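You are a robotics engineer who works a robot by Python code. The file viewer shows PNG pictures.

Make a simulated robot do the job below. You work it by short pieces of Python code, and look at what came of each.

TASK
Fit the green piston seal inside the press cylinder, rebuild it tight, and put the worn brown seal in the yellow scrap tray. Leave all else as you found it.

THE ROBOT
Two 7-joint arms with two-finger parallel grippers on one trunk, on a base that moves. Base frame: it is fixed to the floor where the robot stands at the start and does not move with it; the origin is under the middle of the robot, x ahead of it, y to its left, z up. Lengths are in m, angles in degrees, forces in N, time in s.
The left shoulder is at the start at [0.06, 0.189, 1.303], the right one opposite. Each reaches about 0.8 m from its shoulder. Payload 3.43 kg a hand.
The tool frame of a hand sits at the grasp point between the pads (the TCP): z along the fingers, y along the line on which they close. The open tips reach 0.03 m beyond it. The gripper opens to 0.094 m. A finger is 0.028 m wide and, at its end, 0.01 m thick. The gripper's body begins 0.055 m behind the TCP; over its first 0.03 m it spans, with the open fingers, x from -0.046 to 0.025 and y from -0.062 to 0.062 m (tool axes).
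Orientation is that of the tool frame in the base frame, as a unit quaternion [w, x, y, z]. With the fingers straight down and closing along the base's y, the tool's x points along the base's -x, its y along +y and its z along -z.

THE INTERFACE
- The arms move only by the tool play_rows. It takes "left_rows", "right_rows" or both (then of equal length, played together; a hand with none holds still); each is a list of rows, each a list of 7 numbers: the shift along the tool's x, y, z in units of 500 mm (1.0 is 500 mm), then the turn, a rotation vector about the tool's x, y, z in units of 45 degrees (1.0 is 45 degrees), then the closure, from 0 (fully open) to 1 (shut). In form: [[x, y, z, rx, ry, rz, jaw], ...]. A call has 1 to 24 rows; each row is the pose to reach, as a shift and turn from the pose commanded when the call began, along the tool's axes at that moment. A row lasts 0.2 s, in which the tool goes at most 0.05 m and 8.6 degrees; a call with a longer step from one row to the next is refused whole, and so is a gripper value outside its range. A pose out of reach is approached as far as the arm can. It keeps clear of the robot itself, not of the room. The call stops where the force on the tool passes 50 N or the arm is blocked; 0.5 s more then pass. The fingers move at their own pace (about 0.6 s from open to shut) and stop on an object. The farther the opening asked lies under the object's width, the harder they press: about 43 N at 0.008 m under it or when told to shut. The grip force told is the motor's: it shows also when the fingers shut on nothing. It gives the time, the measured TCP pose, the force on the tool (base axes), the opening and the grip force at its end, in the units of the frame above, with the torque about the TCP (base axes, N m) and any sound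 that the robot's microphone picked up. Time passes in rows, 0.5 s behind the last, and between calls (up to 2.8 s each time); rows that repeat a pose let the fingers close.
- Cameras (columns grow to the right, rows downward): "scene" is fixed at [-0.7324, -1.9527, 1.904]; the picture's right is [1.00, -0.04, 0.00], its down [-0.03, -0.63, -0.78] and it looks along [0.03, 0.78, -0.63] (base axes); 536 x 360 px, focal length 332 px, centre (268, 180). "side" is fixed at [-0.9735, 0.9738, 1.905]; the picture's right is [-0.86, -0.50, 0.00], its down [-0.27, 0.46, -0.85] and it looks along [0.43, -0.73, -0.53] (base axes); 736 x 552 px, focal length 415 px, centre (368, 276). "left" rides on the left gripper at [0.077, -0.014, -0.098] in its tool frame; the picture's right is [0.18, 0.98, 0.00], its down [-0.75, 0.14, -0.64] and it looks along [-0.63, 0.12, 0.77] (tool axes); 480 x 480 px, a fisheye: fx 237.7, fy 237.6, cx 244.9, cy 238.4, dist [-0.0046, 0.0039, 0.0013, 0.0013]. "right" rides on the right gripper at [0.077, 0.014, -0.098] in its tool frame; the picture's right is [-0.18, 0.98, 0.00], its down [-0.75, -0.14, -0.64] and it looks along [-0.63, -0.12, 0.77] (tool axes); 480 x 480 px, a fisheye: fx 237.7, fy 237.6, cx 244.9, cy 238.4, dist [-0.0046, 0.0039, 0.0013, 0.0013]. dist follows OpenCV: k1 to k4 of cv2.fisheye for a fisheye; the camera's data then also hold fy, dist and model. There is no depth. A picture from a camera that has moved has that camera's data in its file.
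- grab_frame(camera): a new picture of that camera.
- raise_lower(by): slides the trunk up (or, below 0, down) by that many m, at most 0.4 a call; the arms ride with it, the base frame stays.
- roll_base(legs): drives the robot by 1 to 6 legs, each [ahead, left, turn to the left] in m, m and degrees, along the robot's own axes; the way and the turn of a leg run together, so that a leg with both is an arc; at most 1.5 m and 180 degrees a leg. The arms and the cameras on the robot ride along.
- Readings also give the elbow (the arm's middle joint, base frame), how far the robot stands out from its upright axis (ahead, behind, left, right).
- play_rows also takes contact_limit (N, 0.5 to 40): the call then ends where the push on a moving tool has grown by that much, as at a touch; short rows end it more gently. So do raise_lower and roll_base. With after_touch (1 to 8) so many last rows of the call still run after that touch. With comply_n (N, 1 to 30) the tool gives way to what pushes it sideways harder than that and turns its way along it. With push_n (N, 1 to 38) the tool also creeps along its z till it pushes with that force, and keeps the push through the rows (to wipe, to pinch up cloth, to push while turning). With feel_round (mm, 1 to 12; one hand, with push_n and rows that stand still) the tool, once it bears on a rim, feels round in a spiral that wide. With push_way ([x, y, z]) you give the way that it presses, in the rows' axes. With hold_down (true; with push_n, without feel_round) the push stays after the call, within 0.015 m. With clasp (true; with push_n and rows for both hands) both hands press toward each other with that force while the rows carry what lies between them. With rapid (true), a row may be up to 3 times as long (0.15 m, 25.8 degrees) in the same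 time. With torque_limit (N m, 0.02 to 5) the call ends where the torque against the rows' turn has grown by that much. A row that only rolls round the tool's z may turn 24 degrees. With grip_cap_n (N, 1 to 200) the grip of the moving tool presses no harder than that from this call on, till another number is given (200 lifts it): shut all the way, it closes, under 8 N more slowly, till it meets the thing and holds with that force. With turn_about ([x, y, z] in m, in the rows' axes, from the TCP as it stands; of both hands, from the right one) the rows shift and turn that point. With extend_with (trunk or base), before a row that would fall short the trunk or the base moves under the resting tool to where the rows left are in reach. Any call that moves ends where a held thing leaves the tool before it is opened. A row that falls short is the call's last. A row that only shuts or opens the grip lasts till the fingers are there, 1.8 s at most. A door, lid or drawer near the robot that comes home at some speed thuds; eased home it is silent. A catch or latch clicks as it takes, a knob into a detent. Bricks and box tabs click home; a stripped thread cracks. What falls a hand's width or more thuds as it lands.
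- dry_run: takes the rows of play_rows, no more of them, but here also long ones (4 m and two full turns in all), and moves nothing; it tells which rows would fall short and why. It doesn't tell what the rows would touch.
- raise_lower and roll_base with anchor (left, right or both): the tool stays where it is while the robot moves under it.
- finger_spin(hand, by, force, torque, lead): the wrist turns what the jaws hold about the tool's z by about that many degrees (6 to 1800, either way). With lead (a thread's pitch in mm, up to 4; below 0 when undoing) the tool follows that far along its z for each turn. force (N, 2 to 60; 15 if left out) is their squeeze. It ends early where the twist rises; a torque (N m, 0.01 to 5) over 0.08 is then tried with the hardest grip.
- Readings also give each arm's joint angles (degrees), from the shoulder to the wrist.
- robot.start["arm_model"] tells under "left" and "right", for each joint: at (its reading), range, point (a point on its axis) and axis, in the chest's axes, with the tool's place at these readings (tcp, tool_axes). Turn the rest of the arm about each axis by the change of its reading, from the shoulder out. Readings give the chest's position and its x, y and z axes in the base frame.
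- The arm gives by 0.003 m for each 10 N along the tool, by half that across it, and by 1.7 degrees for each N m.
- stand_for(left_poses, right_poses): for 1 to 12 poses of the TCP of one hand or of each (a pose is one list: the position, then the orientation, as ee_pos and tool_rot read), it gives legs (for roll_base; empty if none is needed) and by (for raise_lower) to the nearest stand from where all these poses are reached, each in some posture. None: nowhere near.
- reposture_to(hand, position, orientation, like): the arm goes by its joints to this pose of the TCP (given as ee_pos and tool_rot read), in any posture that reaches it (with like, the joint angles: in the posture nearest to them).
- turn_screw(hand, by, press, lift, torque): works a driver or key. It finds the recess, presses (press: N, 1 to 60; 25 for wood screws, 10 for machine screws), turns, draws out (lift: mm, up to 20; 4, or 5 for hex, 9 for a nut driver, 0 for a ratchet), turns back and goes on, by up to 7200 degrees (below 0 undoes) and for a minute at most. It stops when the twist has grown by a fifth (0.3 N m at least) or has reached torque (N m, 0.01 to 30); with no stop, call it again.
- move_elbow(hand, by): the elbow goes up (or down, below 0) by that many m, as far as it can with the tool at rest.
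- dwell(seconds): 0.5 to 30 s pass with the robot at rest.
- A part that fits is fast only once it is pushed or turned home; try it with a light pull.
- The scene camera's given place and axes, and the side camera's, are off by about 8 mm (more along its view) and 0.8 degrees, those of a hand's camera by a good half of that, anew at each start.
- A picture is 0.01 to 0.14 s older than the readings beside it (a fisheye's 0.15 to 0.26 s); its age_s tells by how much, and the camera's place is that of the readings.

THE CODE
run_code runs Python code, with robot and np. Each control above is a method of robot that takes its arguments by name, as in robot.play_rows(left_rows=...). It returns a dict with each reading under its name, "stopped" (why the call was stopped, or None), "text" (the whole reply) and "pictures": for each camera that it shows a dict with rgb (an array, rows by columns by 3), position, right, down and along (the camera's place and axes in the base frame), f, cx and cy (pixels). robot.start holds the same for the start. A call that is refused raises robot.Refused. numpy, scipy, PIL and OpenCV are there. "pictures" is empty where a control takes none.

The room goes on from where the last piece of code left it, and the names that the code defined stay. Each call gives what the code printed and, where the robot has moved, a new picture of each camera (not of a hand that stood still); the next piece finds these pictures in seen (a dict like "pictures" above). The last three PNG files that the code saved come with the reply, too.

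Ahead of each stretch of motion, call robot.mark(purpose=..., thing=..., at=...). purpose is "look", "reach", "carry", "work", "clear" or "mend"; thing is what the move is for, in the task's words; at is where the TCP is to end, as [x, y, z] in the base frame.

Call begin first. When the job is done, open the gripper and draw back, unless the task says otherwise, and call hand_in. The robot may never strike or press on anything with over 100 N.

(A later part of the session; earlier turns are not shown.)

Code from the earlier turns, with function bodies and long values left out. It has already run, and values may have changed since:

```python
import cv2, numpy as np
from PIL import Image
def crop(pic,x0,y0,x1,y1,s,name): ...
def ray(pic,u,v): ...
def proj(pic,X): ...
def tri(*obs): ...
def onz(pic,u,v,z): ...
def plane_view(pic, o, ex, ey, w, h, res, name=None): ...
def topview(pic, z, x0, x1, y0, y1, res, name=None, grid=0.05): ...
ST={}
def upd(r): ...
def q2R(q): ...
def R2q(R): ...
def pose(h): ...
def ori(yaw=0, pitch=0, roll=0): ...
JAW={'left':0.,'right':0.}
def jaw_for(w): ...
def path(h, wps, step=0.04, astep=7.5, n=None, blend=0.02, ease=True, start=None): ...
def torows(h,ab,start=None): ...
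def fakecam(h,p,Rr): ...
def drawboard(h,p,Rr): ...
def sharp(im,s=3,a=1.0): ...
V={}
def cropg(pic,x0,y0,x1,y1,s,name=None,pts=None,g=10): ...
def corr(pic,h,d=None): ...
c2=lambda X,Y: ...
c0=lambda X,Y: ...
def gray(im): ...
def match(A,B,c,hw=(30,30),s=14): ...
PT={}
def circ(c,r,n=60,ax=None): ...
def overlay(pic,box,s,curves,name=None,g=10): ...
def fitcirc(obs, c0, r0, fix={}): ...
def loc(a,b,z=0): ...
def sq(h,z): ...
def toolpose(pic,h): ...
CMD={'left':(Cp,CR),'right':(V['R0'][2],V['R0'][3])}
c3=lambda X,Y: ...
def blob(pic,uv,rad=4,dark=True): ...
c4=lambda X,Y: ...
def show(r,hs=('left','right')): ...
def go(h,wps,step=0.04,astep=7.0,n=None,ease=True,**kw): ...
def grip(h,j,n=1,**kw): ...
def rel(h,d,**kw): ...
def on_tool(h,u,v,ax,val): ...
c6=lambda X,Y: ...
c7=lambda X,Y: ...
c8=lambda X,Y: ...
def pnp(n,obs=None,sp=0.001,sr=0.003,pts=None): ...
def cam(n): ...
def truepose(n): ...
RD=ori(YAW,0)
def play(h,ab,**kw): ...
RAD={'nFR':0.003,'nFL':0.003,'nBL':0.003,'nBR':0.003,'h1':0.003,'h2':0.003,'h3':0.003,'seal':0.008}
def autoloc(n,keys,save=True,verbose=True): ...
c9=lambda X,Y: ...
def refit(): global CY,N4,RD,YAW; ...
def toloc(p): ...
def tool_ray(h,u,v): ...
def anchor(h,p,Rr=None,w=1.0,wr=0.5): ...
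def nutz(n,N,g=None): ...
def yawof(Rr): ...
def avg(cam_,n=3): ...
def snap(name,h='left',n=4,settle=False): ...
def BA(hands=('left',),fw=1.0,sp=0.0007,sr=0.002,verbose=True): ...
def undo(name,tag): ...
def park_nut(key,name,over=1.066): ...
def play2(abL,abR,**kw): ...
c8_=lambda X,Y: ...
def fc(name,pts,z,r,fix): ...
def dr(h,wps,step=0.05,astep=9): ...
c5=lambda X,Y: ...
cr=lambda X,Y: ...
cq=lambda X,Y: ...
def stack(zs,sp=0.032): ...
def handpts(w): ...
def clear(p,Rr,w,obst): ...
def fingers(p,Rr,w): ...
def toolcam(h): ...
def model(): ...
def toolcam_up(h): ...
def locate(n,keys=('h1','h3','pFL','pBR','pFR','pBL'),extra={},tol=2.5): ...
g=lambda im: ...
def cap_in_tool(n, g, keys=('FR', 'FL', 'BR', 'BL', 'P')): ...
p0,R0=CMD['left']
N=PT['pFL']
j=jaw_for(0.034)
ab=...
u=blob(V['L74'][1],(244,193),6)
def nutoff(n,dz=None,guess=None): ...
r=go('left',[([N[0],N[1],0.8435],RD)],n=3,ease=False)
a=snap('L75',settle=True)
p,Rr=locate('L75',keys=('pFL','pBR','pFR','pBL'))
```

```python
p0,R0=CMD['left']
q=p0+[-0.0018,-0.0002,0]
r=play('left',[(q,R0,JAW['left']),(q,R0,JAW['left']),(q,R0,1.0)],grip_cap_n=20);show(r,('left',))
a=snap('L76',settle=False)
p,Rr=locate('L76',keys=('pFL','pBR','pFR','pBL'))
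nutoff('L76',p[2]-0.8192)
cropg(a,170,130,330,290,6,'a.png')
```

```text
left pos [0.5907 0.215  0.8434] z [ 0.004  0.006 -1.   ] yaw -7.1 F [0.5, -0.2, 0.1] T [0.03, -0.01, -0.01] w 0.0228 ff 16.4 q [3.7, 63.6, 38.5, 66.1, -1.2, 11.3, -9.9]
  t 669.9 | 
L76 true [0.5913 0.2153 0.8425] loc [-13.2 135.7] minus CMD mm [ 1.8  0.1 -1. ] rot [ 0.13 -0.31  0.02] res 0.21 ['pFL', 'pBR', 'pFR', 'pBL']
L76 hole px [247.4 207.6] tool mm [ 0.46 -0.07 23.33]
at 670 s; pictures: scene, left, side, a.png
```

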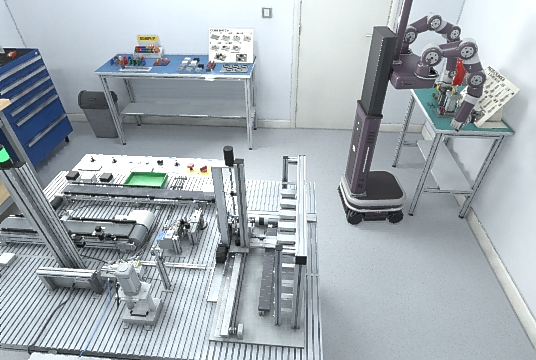

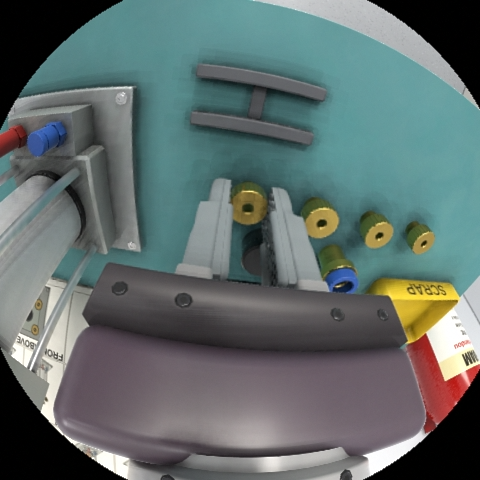

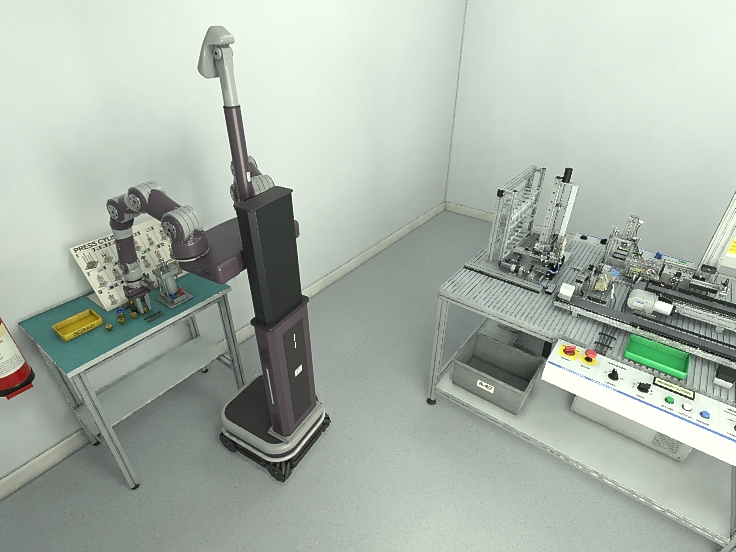

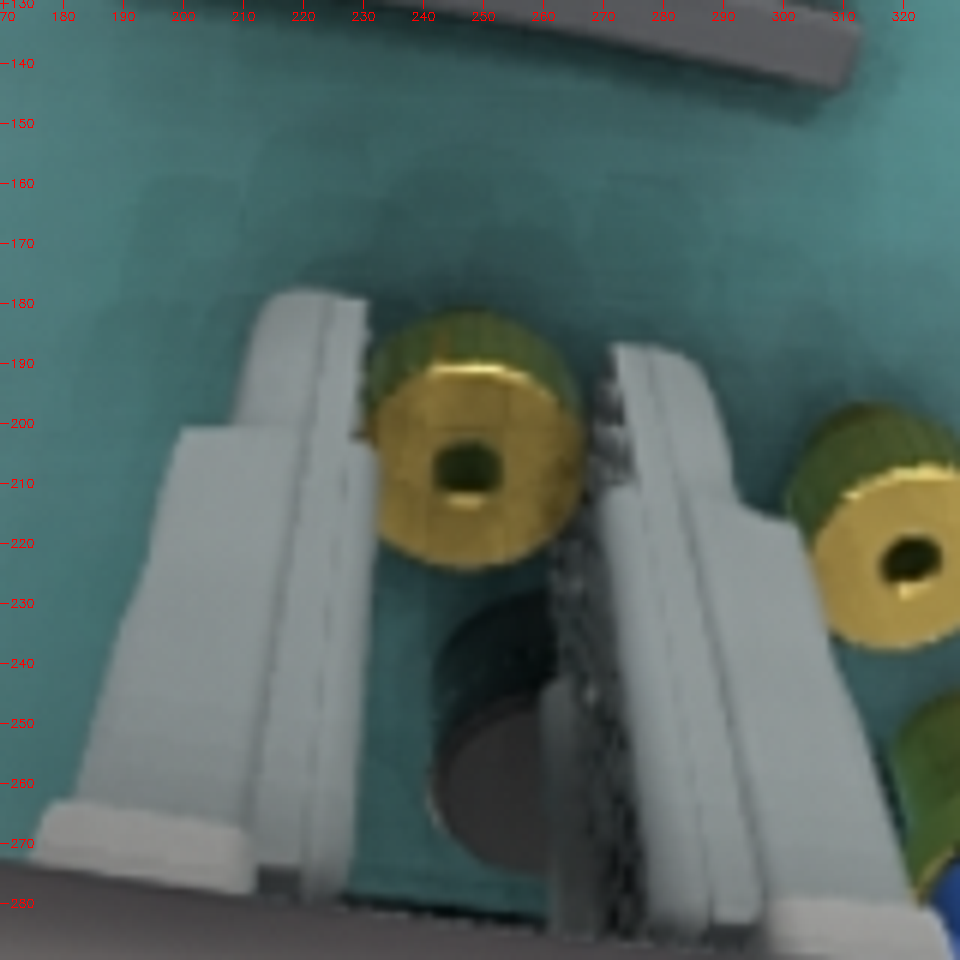

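```python
for j_ in robot.start['arm_model']['left']['joints'] if isinstance(robot.start['arm_model']['left'],dict) and 'joints' in robot.start['arm_model']['left'] else []:
    print(j_['range'])
b=snap('R24','right',n=8)
im=Image.fromarray(b['rgb'].astype(np.uint8)).crop((160,10,380,230)).rotate(180).resize((1100,1100),Image.LANCZOS);im.save('b.png')
print([ (k,np.round(V[k][2],3),round(yawof(V[k][3]))) for k in list(V)[:40]])
```

```text
[('L0', array([0.488, 0.296, 1.044]), 0), ('R0', array([ 0.329, -0.12 ,  1.053]), 0), ('L1', array([0.764, 0.125, 1.05 ]), -12), ('L2', array([0.585, 0.078, 1.075]), -7), ('L3', array([0.588, 0.079, 1.026]), -7), ('L4', array([0.587, 0.079, 1.042]), -7), ('L5', array([0.62 , 0.177, 1.024]), -7), ('L6', array([0.618, 0.177, 1.001]), -7), ('L7', array([0.616, 0.177, 1.003]), -7), ('R1', array([ 0.477, -0.12 ,  1.052]), 0), ('L8', array([0.638, 0.23 , 0.846]), -7), ('L9', array([0.638, 0.231, 0.832]), -7), ('L10', array([0.587, 0.079, 1.041]), -7), ('L11', array([0.588, 0.079, 0.999]), -7), ('L12', array([0.588, 0.078, 1.015]), -7), ('L13', array([0.588, 0.079, 0.994]), -7), ('R2', array([ 0.478, -0.12 ,  1.052]), 0), ('L14', array([0.587, 0.08 , 1.088]), -7), ('L15', array([0.644, 0.29 , 0.853]), -7), ('L16', array([0.559, 0.082, 1.045]), -97), ('L17', array([0.557, 0.082, 1.005]), -97), ('L18', array([0.558, 0.082, 0.996]), -97), ('L19', array([0.557, 0.082, 1.011]), -97), ('L20', array([0.694, 0.212, 0.879]), -97), ('L21', array([0.692, 0.213, 0.858]), -97), ('L22', array([0.56 , 0.114, 1.011]), -97), ('L23', array([0.561, 0.111, 0.992]), -97), ('L24', array([0.56 , 0.11 , 0.992]), -97), ('L25', array([0.56 , 0.113, 0.995]), 83), ('L26', array([0.561, 0.114, 0.998]), 133), ('L27', array([0.562, 0.112, 1.003]), 133), ('L28', array([0.562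, 0.111, 1.026]), 133), ('L29', array([0.59 , 0.216, 0.844]), -7), ('L30', array([0.616, 0.044, 1.016]), -52), ('L31', array([0.611, 0.045, 0.994]), -52), ('L32', array([0.613, 0.047, 1.005]), 128), ('L33', array([0.599, 0.264, 0.846]), -7), ('L34', array([0.553, 0.052, 1.012]), -52), ('R3', array([ 0.476, -0.16 ,  1.052]), 0), ('L35', array([0.554, 0.053, 0.993]), -52)]
at 670 s; pictures: b.png
```

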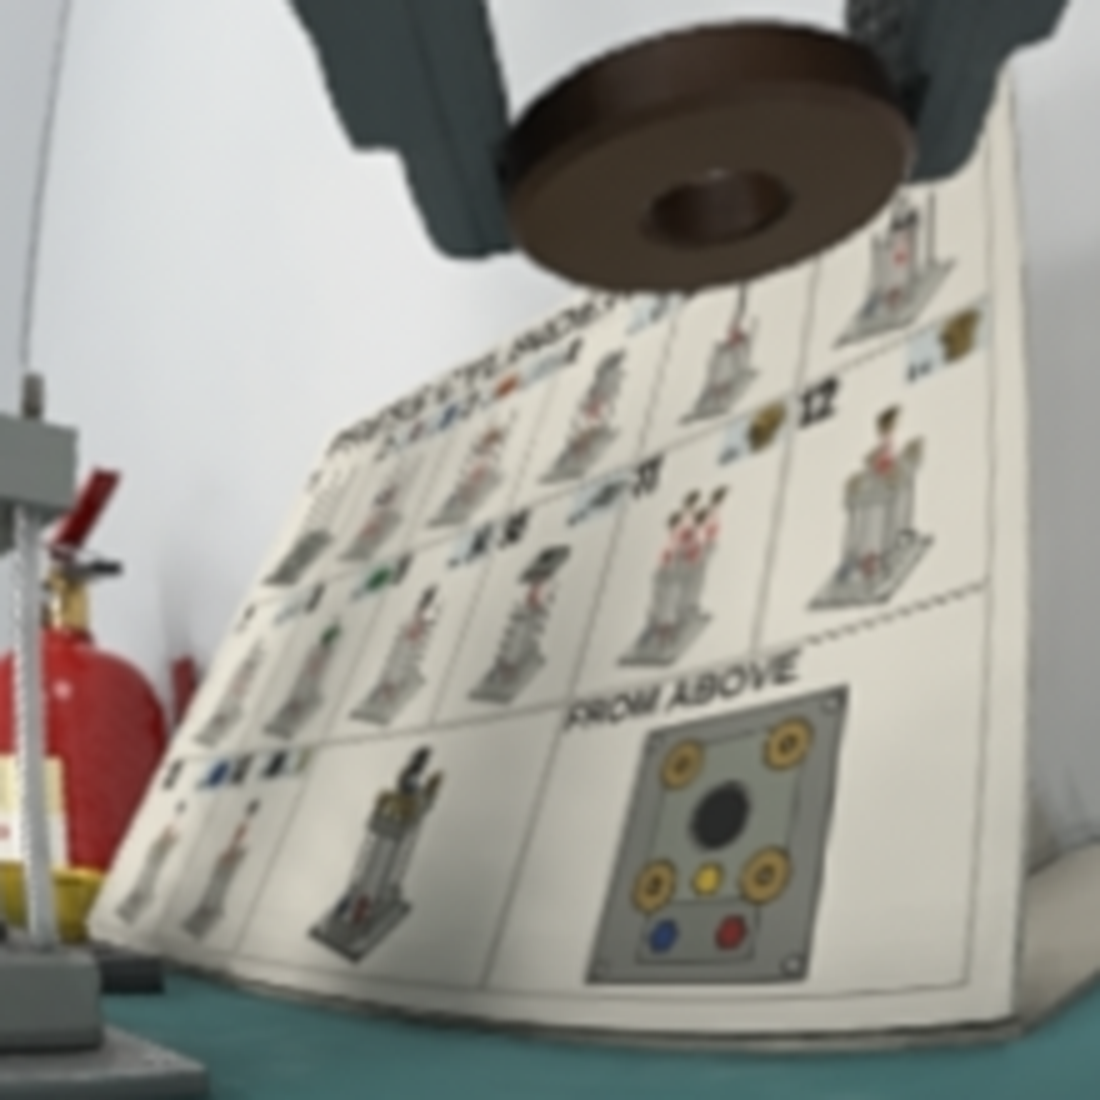

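```python
RT=ori(128)
def carry_nut(key,name,zs=1.021,via=None):
    T=PT['t'+key];p0,R0=CMD['left'];y0=yawof(R0)
    robot.mark(purpose='carry',thing=name+' nut of the press cylinder',at=[T[0],T[1],0.998])
    mid=lambda f,z:np.r_[p0[:2]+f*(T[:2]-p0[:2]),z]
    yy=lambda f:ori(y0+f*(128-y0))
    top=1.042 if key in('FL','BL') else 1.062
    wp=[(mid(0,0.885),yy(0.0)),(mid(0.03,0.96),yy(0.14)),(mid(0.25,top-0.008),yy(0.4)),(mid(0.6,top),yy(0.66)),(mid(0.97,top-0.004),yy(0.9)),(mid(1,zs),yy(1))]
    ab=path('left',wp,step=0.042,astep=7.6,start=CMD['left'])
    return ab
anchor('left',p,w=0.5)
ab=carry_nut('FL','front left')
print(len(ab),robot.dry_run(left_rows=torows('left',ab,CMD['left']))['text'])
r=play('left',ab,grip_cap_n=20);show(r,('left',))
a=snap('L77',settle=True)
cropg(a,130,60,370,300,4,'a.png')
```

```text
20 every row is in reach
left pos [0.5626 0.1121 1.0202] z [ 0.003  0.001 -1.   ] yaw 127.9 F [-0.1, -0.2, 0.1] T [-0.03, -0.02, 0.0] w 0.0228 ff 17.0 q [-12.5, 28.5, 39.8, 92.3, 0.0, 19.1, 140.3]
  t 674.2 |
at 675 s; pictures: scene, right, left, side, a.png
```

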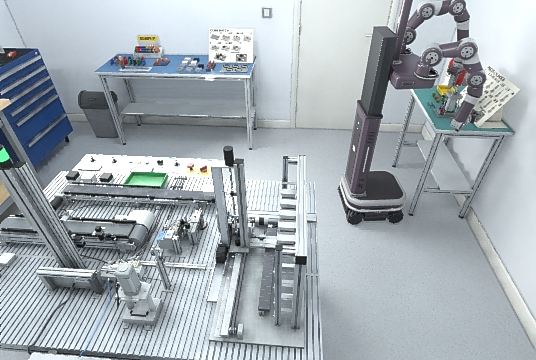

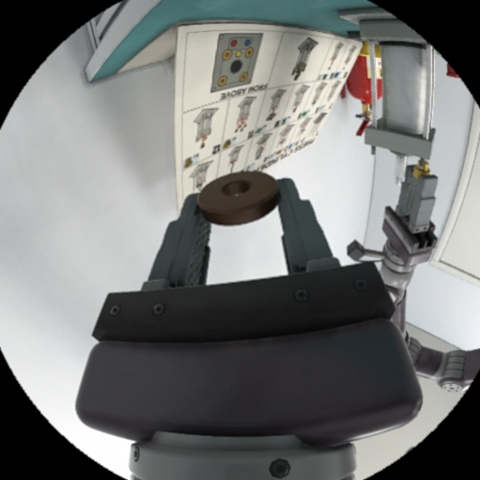

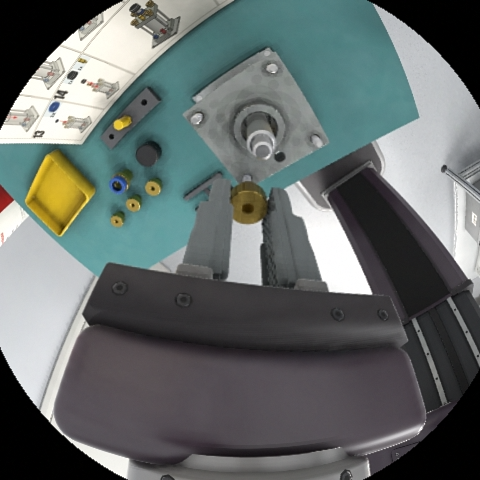

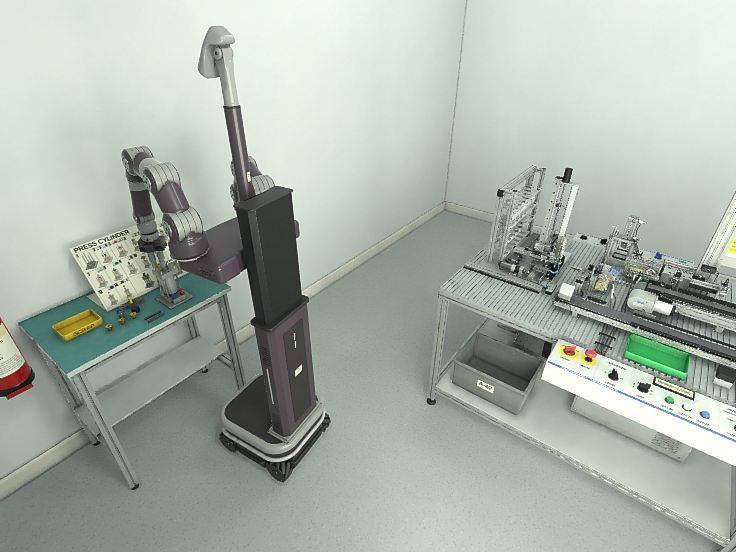

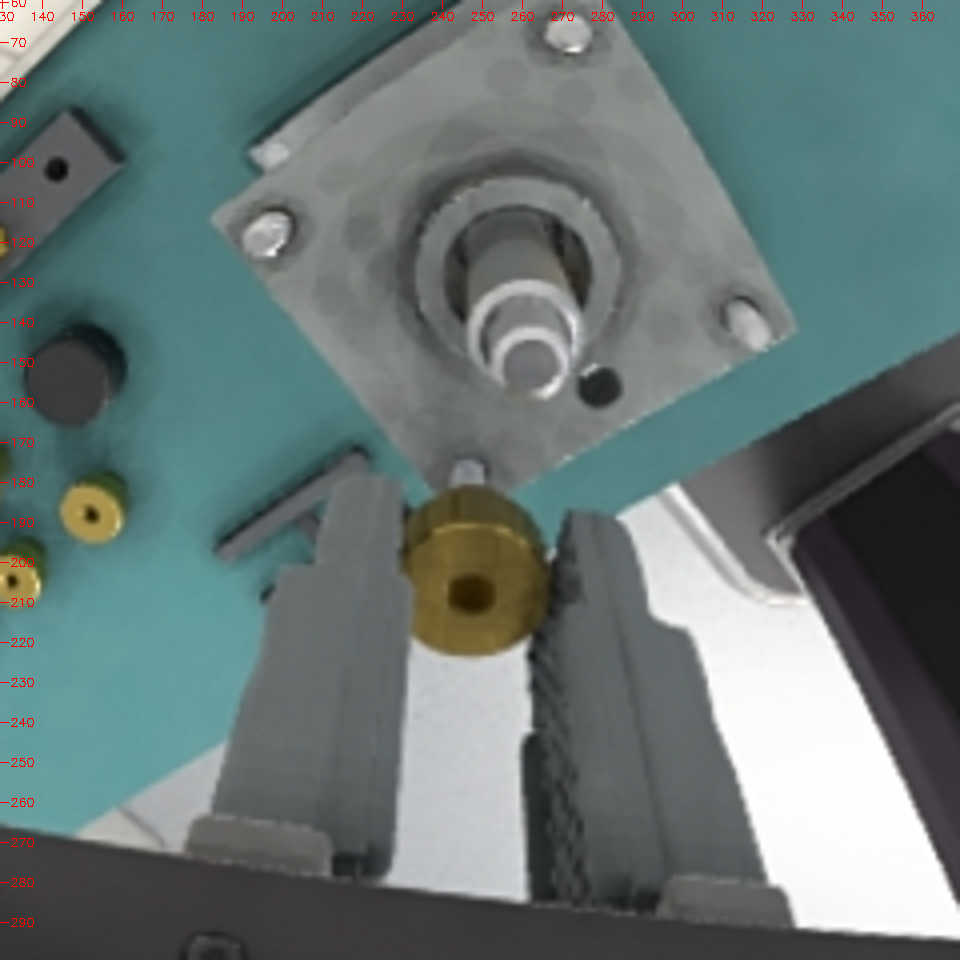

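```python
print({k:np.round(v,4) for k,v in PT.items()})
a=V['L77'][1]
c=cam('L77')
ex={}
for k in ('tBL','tBR','tFR'):
    g=proj(c,PT[k]);print(k,g)
p,Rr=locate('L77',keys=('ph','h1','h3','pBR','pFR','pBL'))
c=cam('L77')
cur=[circ(PT[k],0.003,40) for k in('tBL','tBR','tFR','tFL')]+[circ(np.r_[PT[k][:2],0.948],0.003,40) for k in('tBL','tBR','tFR','tFL')]+[circ(loc(0,0,1.0045),0.005,40),circ(loc(0,0,0.9597),0.017,80)]
c['rgb']=a['rgb']
overlay(c,(180,55,335,210),7,cur,'a.png');
nutoff('L77',0.0235)
```

```text
{'nFR': array([0.5539, 0.0529, 0.9689]), 'nFL': array([0.5615, 0.1125, 0.9688]), 'nBL': array([0.621 , 0.1049, 0.9689]), 'yel': array([0.5588, 0.0825, 0.9729]), 'bR': array([0.5126, 0.0368, 0.8038]), 'bL': array([0.5245, 0.1386, 0.8047]), 'red': array([0.532 , 0.0682, 0.8575]), 'blue': array([0.5365, 0.1034, 0.8468]), 'seal': array([ 0.4939, -0.0513,  0.8058]), 'h2': array([0.6951, 0.2118, 0.8096]), 'h3': array([0.6994, 0.2474, 0.81  ]), 'b637_150': array([ 0.8249, -0.0263,  1.0069]), 'b637_220': array([ 0.8068, -0.0233,  0.9775]), 'b815_105': array([ 0.8251, -0.1153,  1.0262]), 'b715_103': array([ 0.8319, -0.0663,  1.027 ]), 'b772_165': array([ 0.8128, -0.092 ,  1.0006]), 'b772_222': array([ 0.7992, -0.0908,  0.9759]), 'b683_280': array([ 0.7895, -0.0442,  0.9518]), 'b818_278': array([ 0.7829, -0.1124,  0.9515]), 'b722_280': array([ 0.7875, -0.0637,  0.9515]), 'b640_330': array([ 0.7801, -0.0218,  0.9303]), 'b637_400': array([ 0.7625, -0.0175,  0.9012]), 'b226_580': array([0.7424, 0.1874, 0.8283]), 'b226_405': array([0.7837, 0.1818, 0.9027]), 'b362_405': array([0.777 , 0.1167, 0.9008]), 'b500_405': array([0.7692, 0.0497, 0.8999]), 'b435_495': array([0.7511, 0.0841, 0.8621]), 'b435_565': array([0.7343, 0.0861, 0.8323]), 'b245_462': array([0.7698, 0.1747, 0.8775]),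 'b620_455': array([ 0.7502, -0.0076,  0.8777]), 'b226_360': array([0.7949, 0.1807, 0.9209]), 'b362_360': array([0.7875, 0.1154, 0.9201]), 'nBR': array([0.6133, 0.0456, 0.9694]), 'bBL': array([0.6383, 0.1236, 0.8043]), 'h1': array([0.6904, 0.176 , 0.8097]), 'ph': array([0.5587, 0.0825, 0.9474]), 'pFL': array([0.5913, 0.2154, 0.8185]), 'pBR': array([0.5997, 0.264 , 0.8185]), 'pFR': array([0.6068, 0.3132, 0.8185]), 'pBL': array([0.6117, 0.3651, 0.8185]), 'tFR': array([0.554 , 0.0529, 0.9608]), 'tFL': array([0.5612, 0.112 , 0.9619]), 'tBL': array([0.6201, 0.1045, 0.962 ]), 'tBR': array([0.6141, 0.0453, 0.9604])}
tBL [196.08472524 119.8214288 ]
tBR [272.65783313  66.01633691]
tFR [319.62175588 142.87179429]
L77 true [0.5629 0.1109 1.0198] loc [-28.4  28.6] minus CMD mm [ 1.6 -1.1 -1.2] rot [ 0.03 -0.23 -0.11] res 0.24 ['ph', 'h1', 'h3', 'pBR', 'pFR', 'pBL']
L77 hole px [247.5 208.1] tool mm [2.00e-02 5.00e-02 2.35e+01]
at 675 s; pictures: a.png
```

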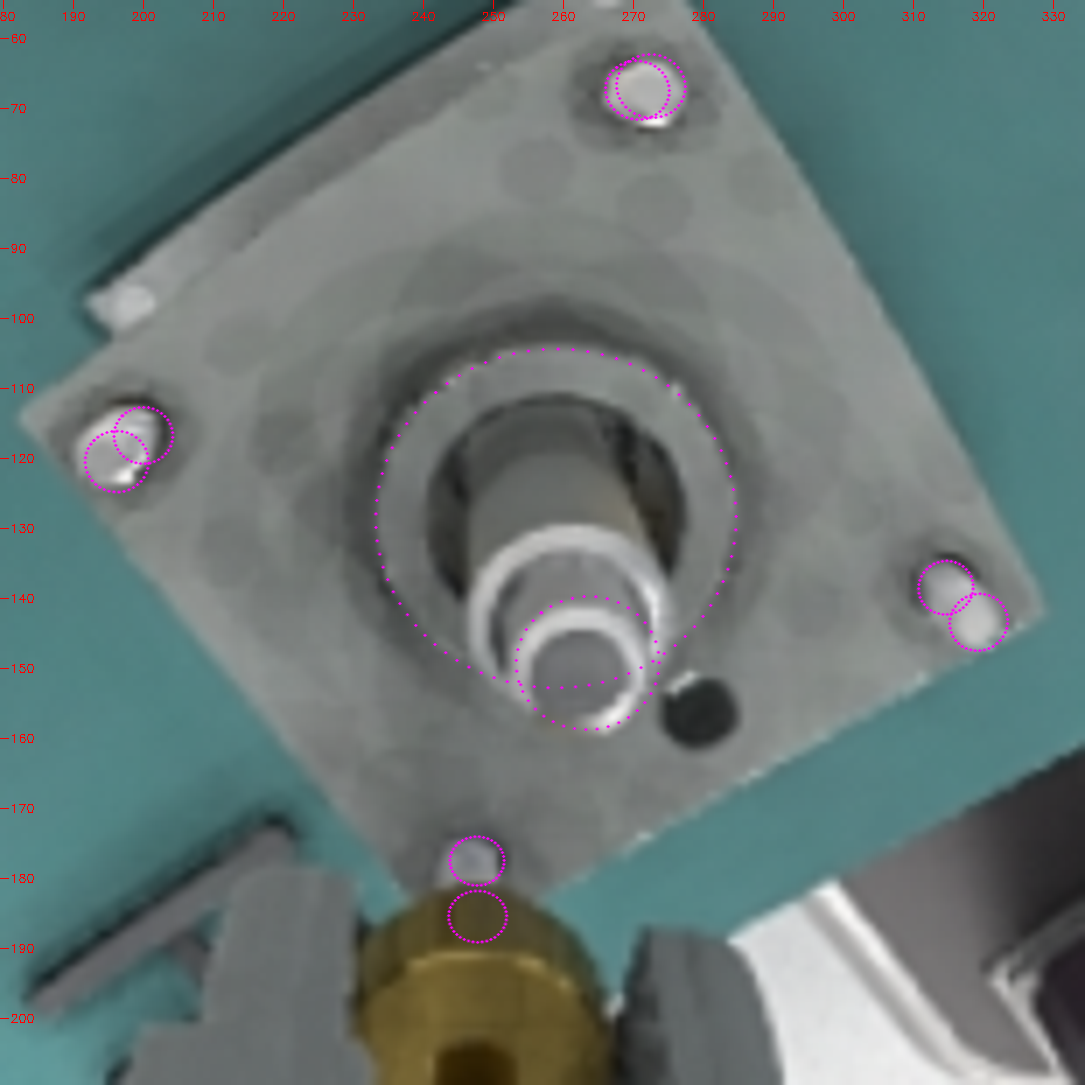

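```python
for k,(a_,b_) in dict(FR=(-1,-1),FL=(-1,1),BL=(1,1),BR=(1,-1)).items():
    PT['t'+k]=loc(0.03*a_,0.03*b_,0.9615)
def aim(p,T,keep=0.6):
    # shift to command: model error in full, following error in part
    m=pose('left')[0];c=CMD['left'][0]
    pred=c+(p-m)+keep*(m-c)
    return (T-pred)[:2]
def lower_nut(key,p,zend=0.9945,lim=3.5):
    d=aim(p,PT['t'+key]);print('shift mm',np.round(d*1000,2))
    p0,R0=CMD['left'];q=p0+[d[0],d[1],0]
    dz=p[2]-pose('left')[0][2]
    zs=[p0[2]-0.004]+list(np.arange(p0[2]-0.007,zend-dz-1e-4,-0.003))
    ab=[(np.r_[q[:2],z],R0,1.0) for z in zs]
    r=play('left',ab,contact_limit=lim);show(r,('left',));return r
r=lower_nut('FL',p)
a=snap('L78',settle=True);print(ST['left_wrist_force'])
p,Rr=locate('L78',keys=('ph','h1','h3','pBR','pFR','pBL'))
nutoff('L78',0.0235)
cropg(a,170,100,330,260,6,'a.png');b=snap('R25','right');cropg(b,360,110,460,210,9,'b.png')
```

```text
shift mm [-0.96  1.6 ]
left pos [0.5597 0.112  0.9965] z [ 0.003  0.001 -1.   ] yaw 127.8 F [-0.8, 1.9, -0.9] T [0.02, -0.02, 0.0] w 0.0228 ff 21.0 q [-12.3, 31.9, 40.9, 90.4, -0.3, 16.7, 140.4]
  t 677.1 | stopped in row 8 (left hand): the force on the tool changed by as much as was asked; the commanded pose now lies on the row's line, as far along as the tool got
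[-0.9, 3.0, -0.1]
L78 true [0.5616 0.1127 0.9962] loc [-29.8  30.3] minus CMD mm [ 1.3 -0.9 -0.3] rot [ 0.18 -0.17 -0.1 ] res 0.31 ['ph', 'h1', 'h3', 'pBR', 'pFR', 'pBL']
L78 hole px [247.6 208.3] tool mm [-0.1   0.11 23.5 ]
at 678 s; pictures: scene, right, left, side, a.png, b.png
```

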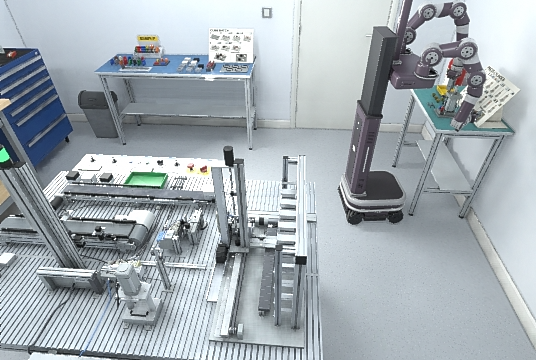

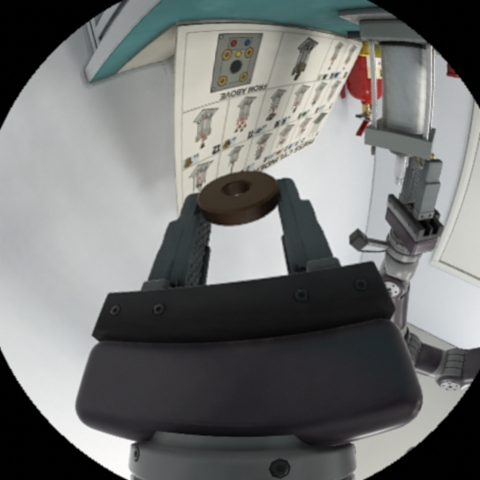

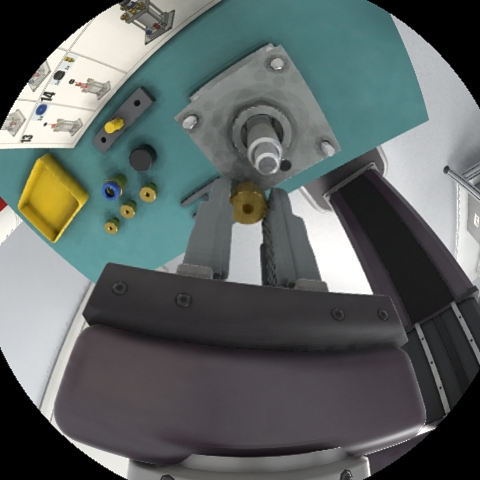

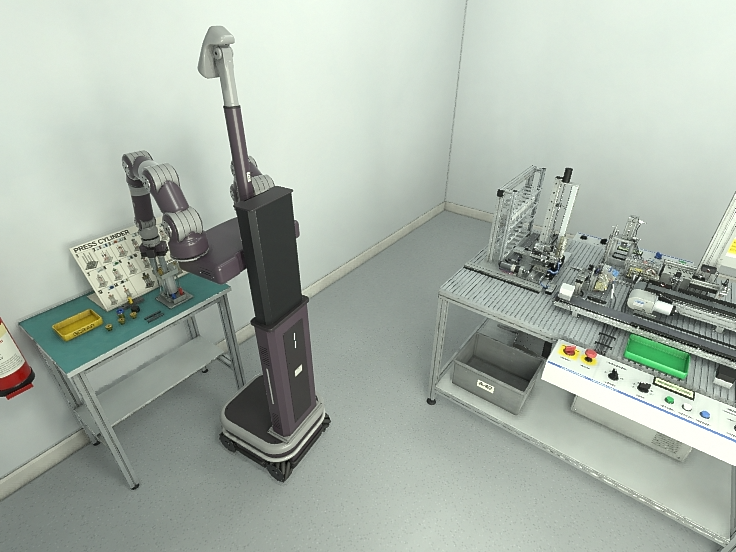

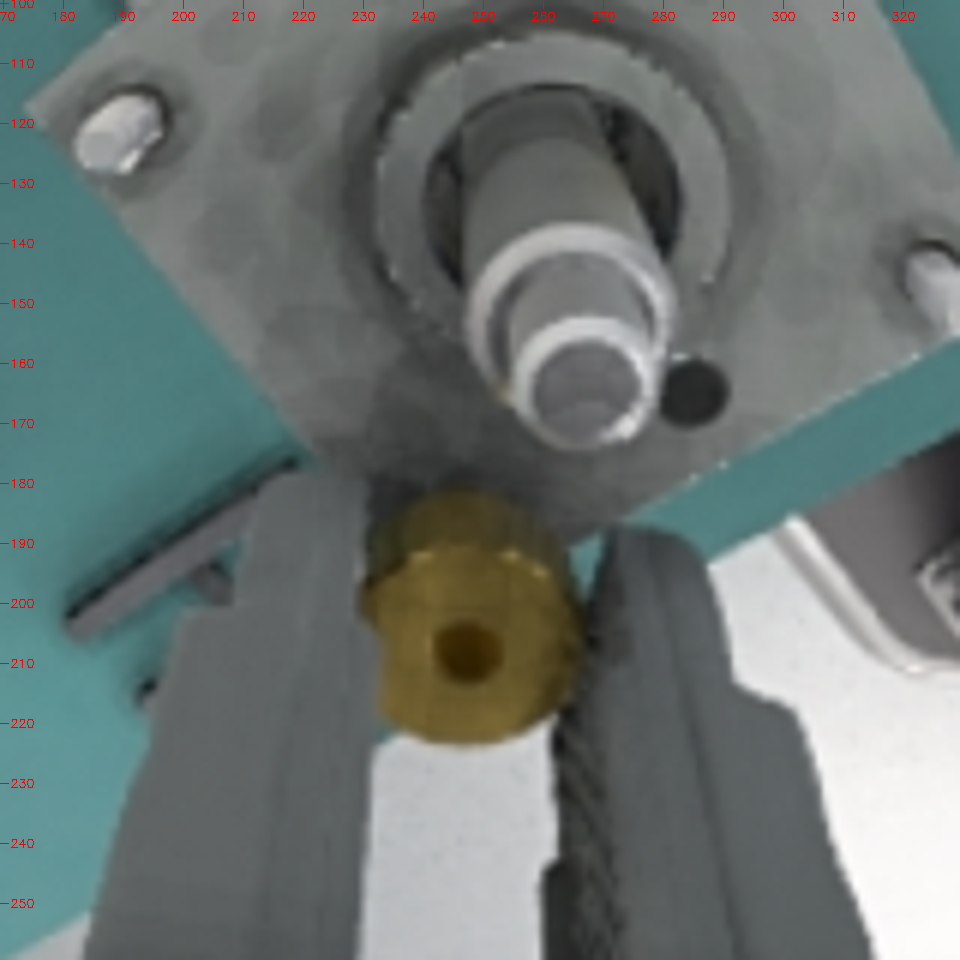

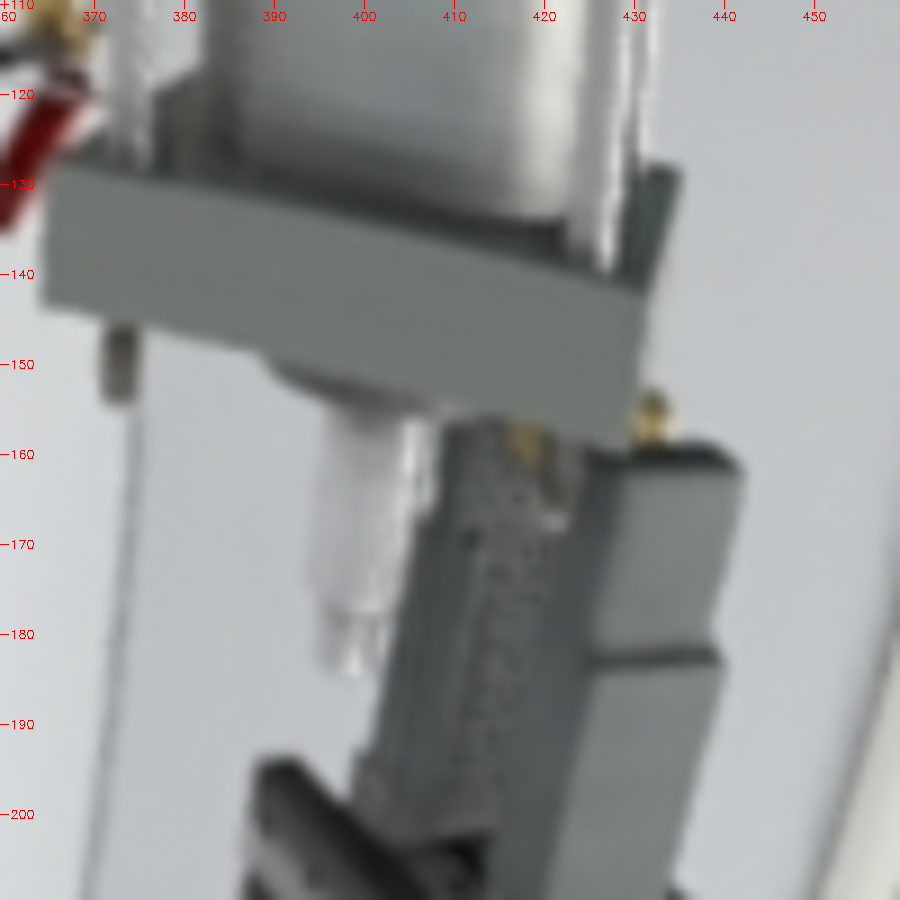

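```python
robot.mark(purpose='work',thing='front left nut of the press cylinder',at=[0.5614,0.1125,0.9932])
r=upd(robot.finger_spin(hand='left',by=1800,force=20,torque=0.6,lead=0.7));show(r,('left',))
CMD['left']=pose('left');JAW['left']=jaw_for(ST['left_gripper_width'])
a=snap('L79')
p,Rr=locate('L79',keys=('ph','h1','h3','pBR','pFR','pBL'))
def nut_z(n,key,guess=None):
    c=cam(n);T=PT['t'+key]
    u=blob(V[n][1],guess or proj(c,np.r_[T[:2],0.9705]),8)
    zs=np.linspace(0.962,0.982,201);e=[np.linalg.norm(proj(c,np.r_[T[:2],z])-u) for z in zs];i=int(np.argmin(e))
    print(n,key,'nut top z %.4f'%zs[i],'miss px %.2f'%e[i],np.round(u,1));return zs[i]
nut_z('L78','FL');nut_z('L79','FL')
cropg(a,130,60,370,300,4,'a.png')
```

```text
left pos [0.5606 0.1127 0.9961] z [-0.009 -0.009 -1.   ] yaw -162.6 F [0.9, 0.3, 0.5] T [-0.02, -0.04, -0.01] w 0.036 ff 0.2 q [-12.1, 32.0, 41.3, 89.5, 2.0, 17.6, -152.5]
  t 735.5 | fingers rolled: 1190.0 ; strokes: 7
L79 true [0.5632 0.111  0.9967] loc [-28.   28.7] minus CMD mm [ 2.6 -1.7  0.6] rot [0.39 0.11 0.27] res 0.72 ['ph', 'h1', 'pBR', 'pFR']
L78 FL nut top z 0.9729 miss px 0.53 [247.6 208.3]
L79 FL nut top z 0.9690 miss px 2.04 [246.  205.3]
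at 736 s; pictures: scene, right, left, side, a.png
```

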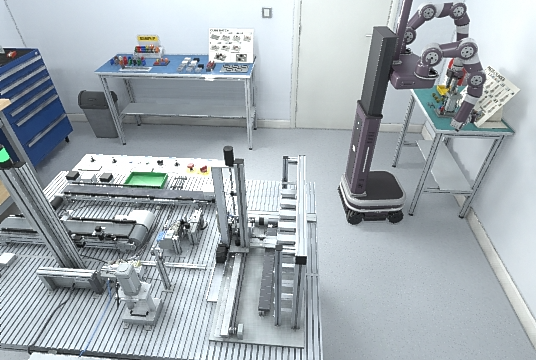

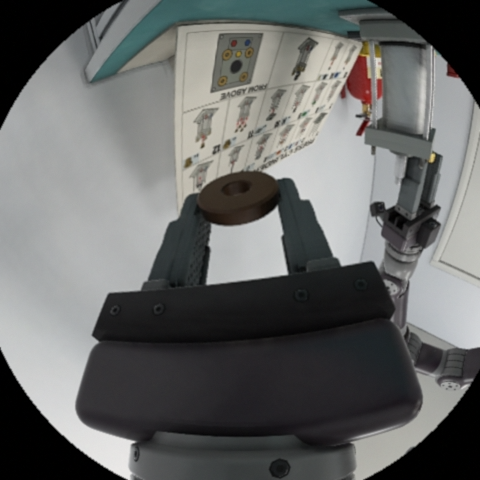

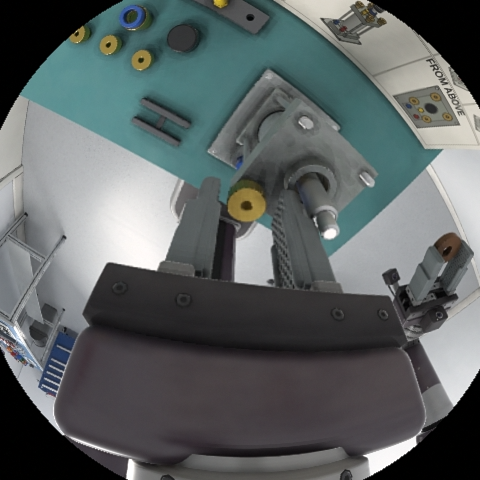

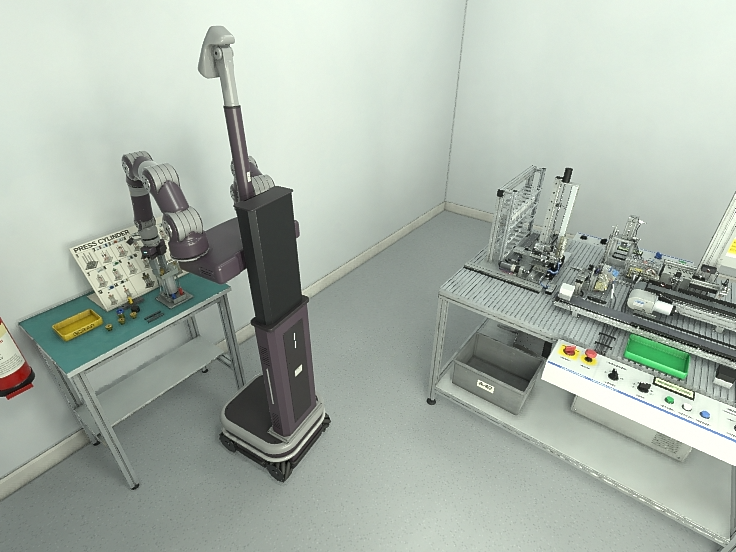

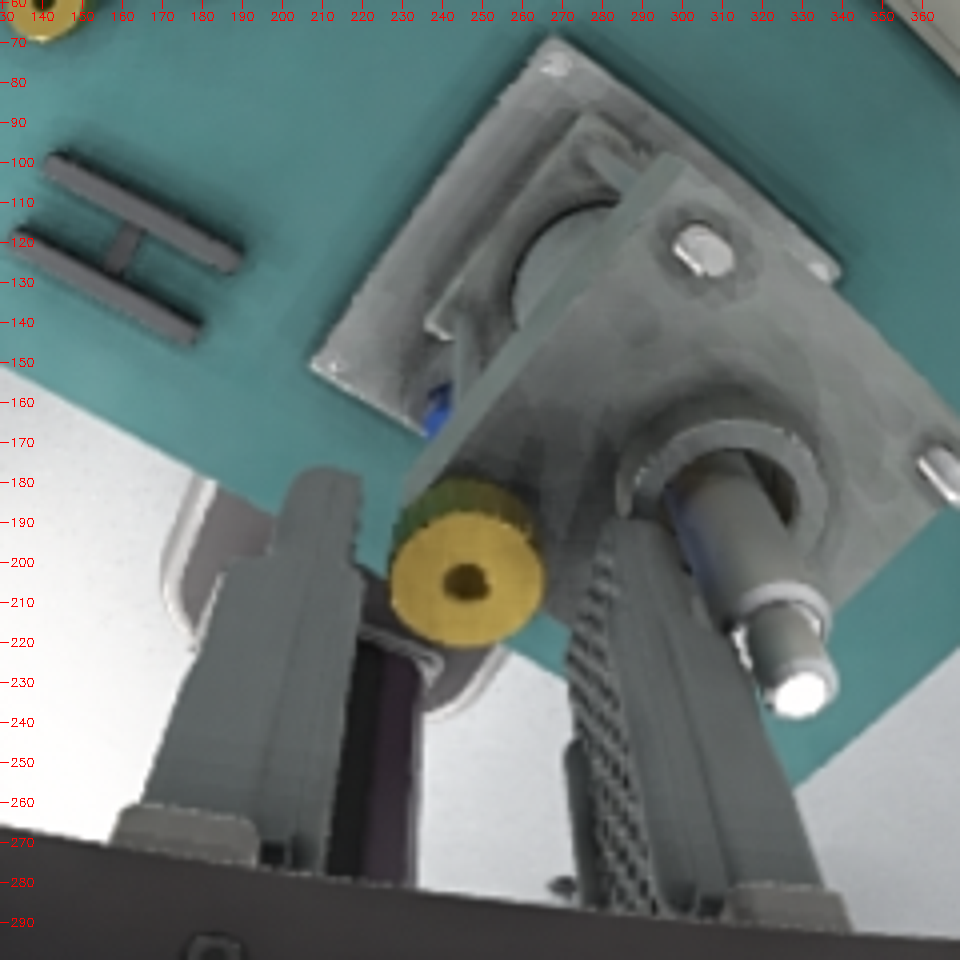

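```python
print(r['text'])
p,Rr=locate('L79',keys=('h1','pBR','pFR','pBL'),extra={'tBL':(307.5,124.3),'bBL':blob(V['L79'][1],(268.5,75.5),4,dark=False)})
nut_z('L79','FL')
c=cam('L79');c['rgb']=V['L79'][1]['rgb'];T=PT['tFL']
overlay(c,(200,100,340,240),7,[circ(np.r_[T[:2],z],0.012,60) for z in(0.948,0.969)]+[circ(np.r_[PT['tBL'][:2],z],0.003,30) for z in(0.948,0.9615)]+[circ(loc(0,0,0.9597),0.017,80)],'a.png');
b=snap('R26','right');cropg(b,400,130,460,190,14,'b.png')
```

```text
time_s: 735.5
left_ee_pos: [0.5606, 0.1127, 0.9961]
left_tool_rot: [0.004, 0.989, 0.151, -0.005]
left_wrist_force: [0.9, 0.3, 0.5]
left_mean force: [0.02, 0.74, 0.27]
left_wrist_torque: [-0.02, -0.04, -0.01]
left_gripper_width: 0.036
left_finger_force: 0.2
left_joint angles: [-12.1, 32.0, 41.3, 89.5, 2.0, 17.6, -152.5]
left_elbow: [0.451, 0.1372, 1.4508]
right_ee_pos: [0.5933, -0.1633, 0.9409]
right_tool_rot: [0.667, -0.231, 0.67, 0.23]
right_wrist_force: [0.8, 0.8, 0.6]
right_mean force: [0.22, -0.12, -0.24]
right_wrist_torque: [-0.04, 0.0, 0.03]
right_gripper_width: 0.0467
right_finger_force: 16.5
right_joint angles: [24.4, 72.8, 61.6, 52.7, -62.4, -93.2, -6.4]
right_elbow: [0.4264, -0.2871, 1.2161]
trunk travel left (down, up): [-0.876, 0.114]
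robot x, y, heading: [0.1471, -0.0013, 0.2]
stands out: [0.509, 0.246, 0.266, 0.353]
chest position: [0.1512, -0.0009, 1.3016]
chest axes: [[1.0, 0.0016, -0.0018], [-0.0016, 1.0, 0.0007], [0.0018, -0.0006, 1.0]]
fingers rolled: 1190.0
strokes: 7
L79 true [0.5619 0.1118 0.9973] loc [-29.4  29.4] minus CMD mm [ 1.3 -0.9  1.2] rot [ 0.21 -0.03 -0.01] res 0.48 ['tBL', 'bBL', 'h1', 'pBR', 'pFR']
L79 FL nut top z 0.9707 miss px 0.03 [246.  205.3]
at 736 s; pictures: a.png, b.png
```

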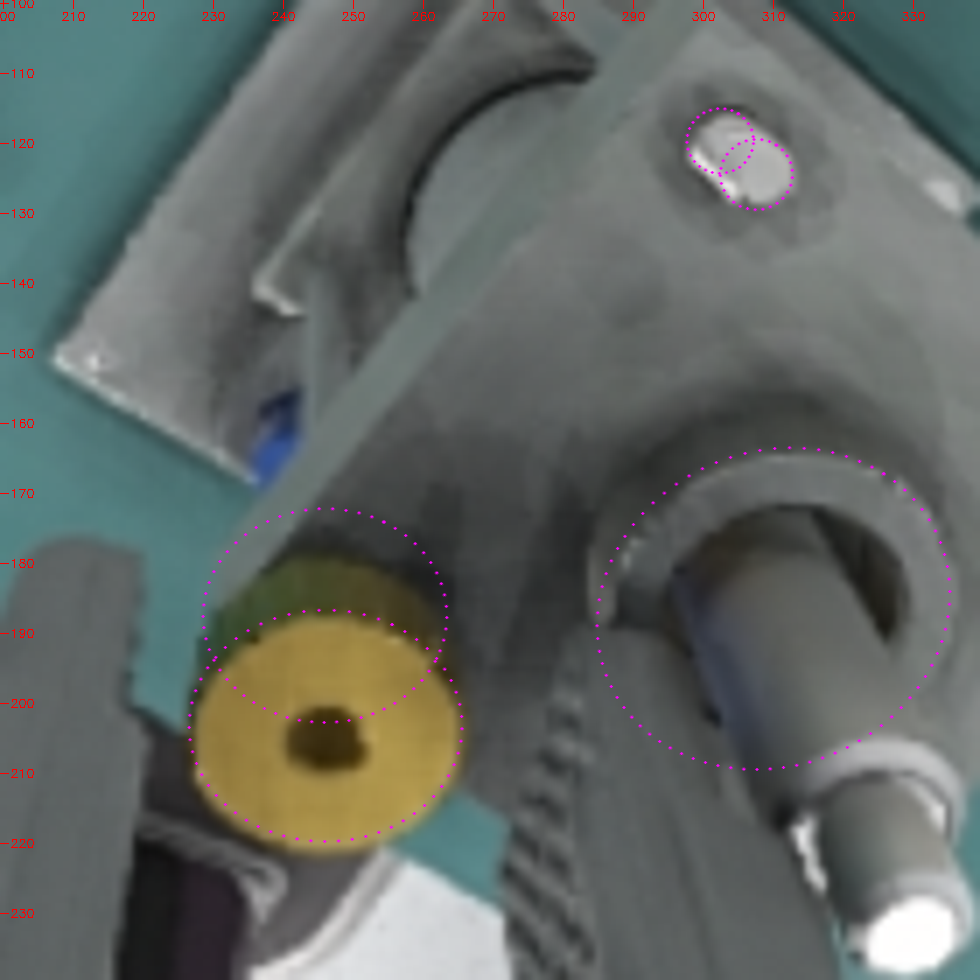

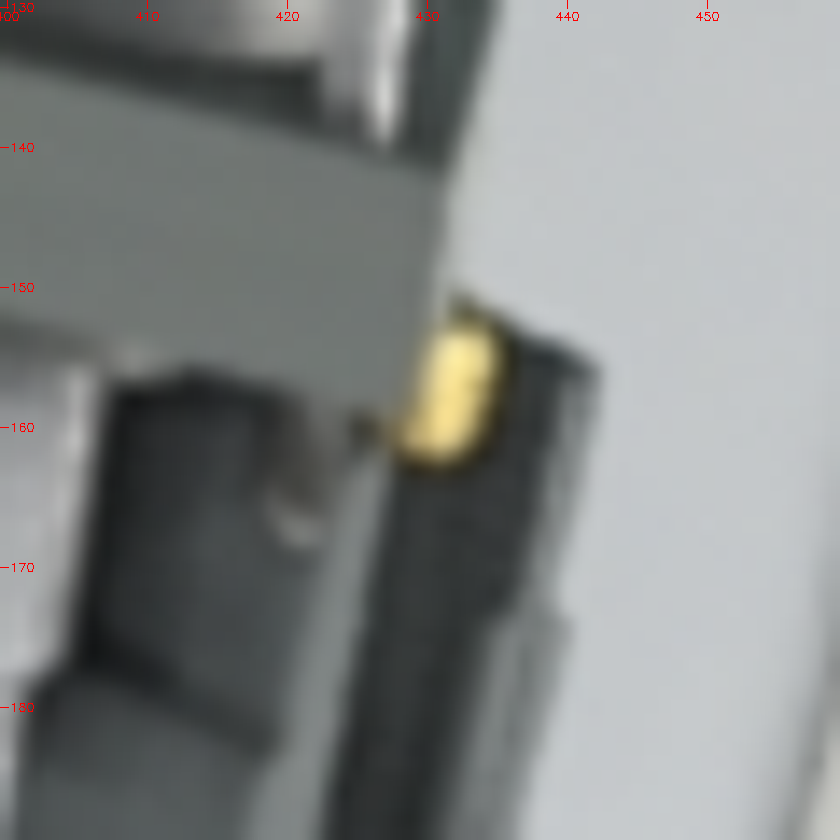

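```python
p0,R0=CMD['left']
r=play('left',[(p0+[-0.0003,0.0006,-0.003],ori(yawof(R0)),JAW['left'])],contact_limit=4);show(r,('left',))
r=upd(robot.finger_spin(hand='left',by=1080,force=20,torque=0.6,lead=0.7));show(r,('left',))
CMD['left']=pose('left');JAW['left']=jaw_for(ST['left_gripper_width'])
a=snap('L80')
cropg(a,130,60,370,300,4,'a.png')
b=snap('R27','right');cropg(b,400,130,460,190,14,'b.png')
```

```text
left pos [0.5609 0.1131 0.9961] z [-0.003 -0.005 -1.   ] yaw -162.6 F [-0.1, 0.2, -0.4] T [-0.01, 0.01, -0.05] w 0.036 ff 0.0 q [-12.2, 31.8, 41.4, 89.7, 1.0, 17.0, -151.6]
  t 736.5 | stopped in row 1 (left hand): the force on the tool changed by as much as was asked; the commanded pose now lies on the row's line, as far along as the tool got
left pos [0.561  0.1126 0.9961] z [-0.015 -0.009 -1.   ] yaw -27.7 F [-0.2, 0.1, -0.2] T [-0.01, 0.0, 0.0] w 0.0355 ff 0.2 q [-12.0, 33.8, 38.1, 91.3, 2.0, 17.4, -17.5]
  t 797.5 | fingers rolled: 553.0 ; strokes: 8 ; stopped: it turns too hard, or the strokes slip, at about 0.51 N m
at 798 s; pictures: scene, left, side, a.png, b.png
```

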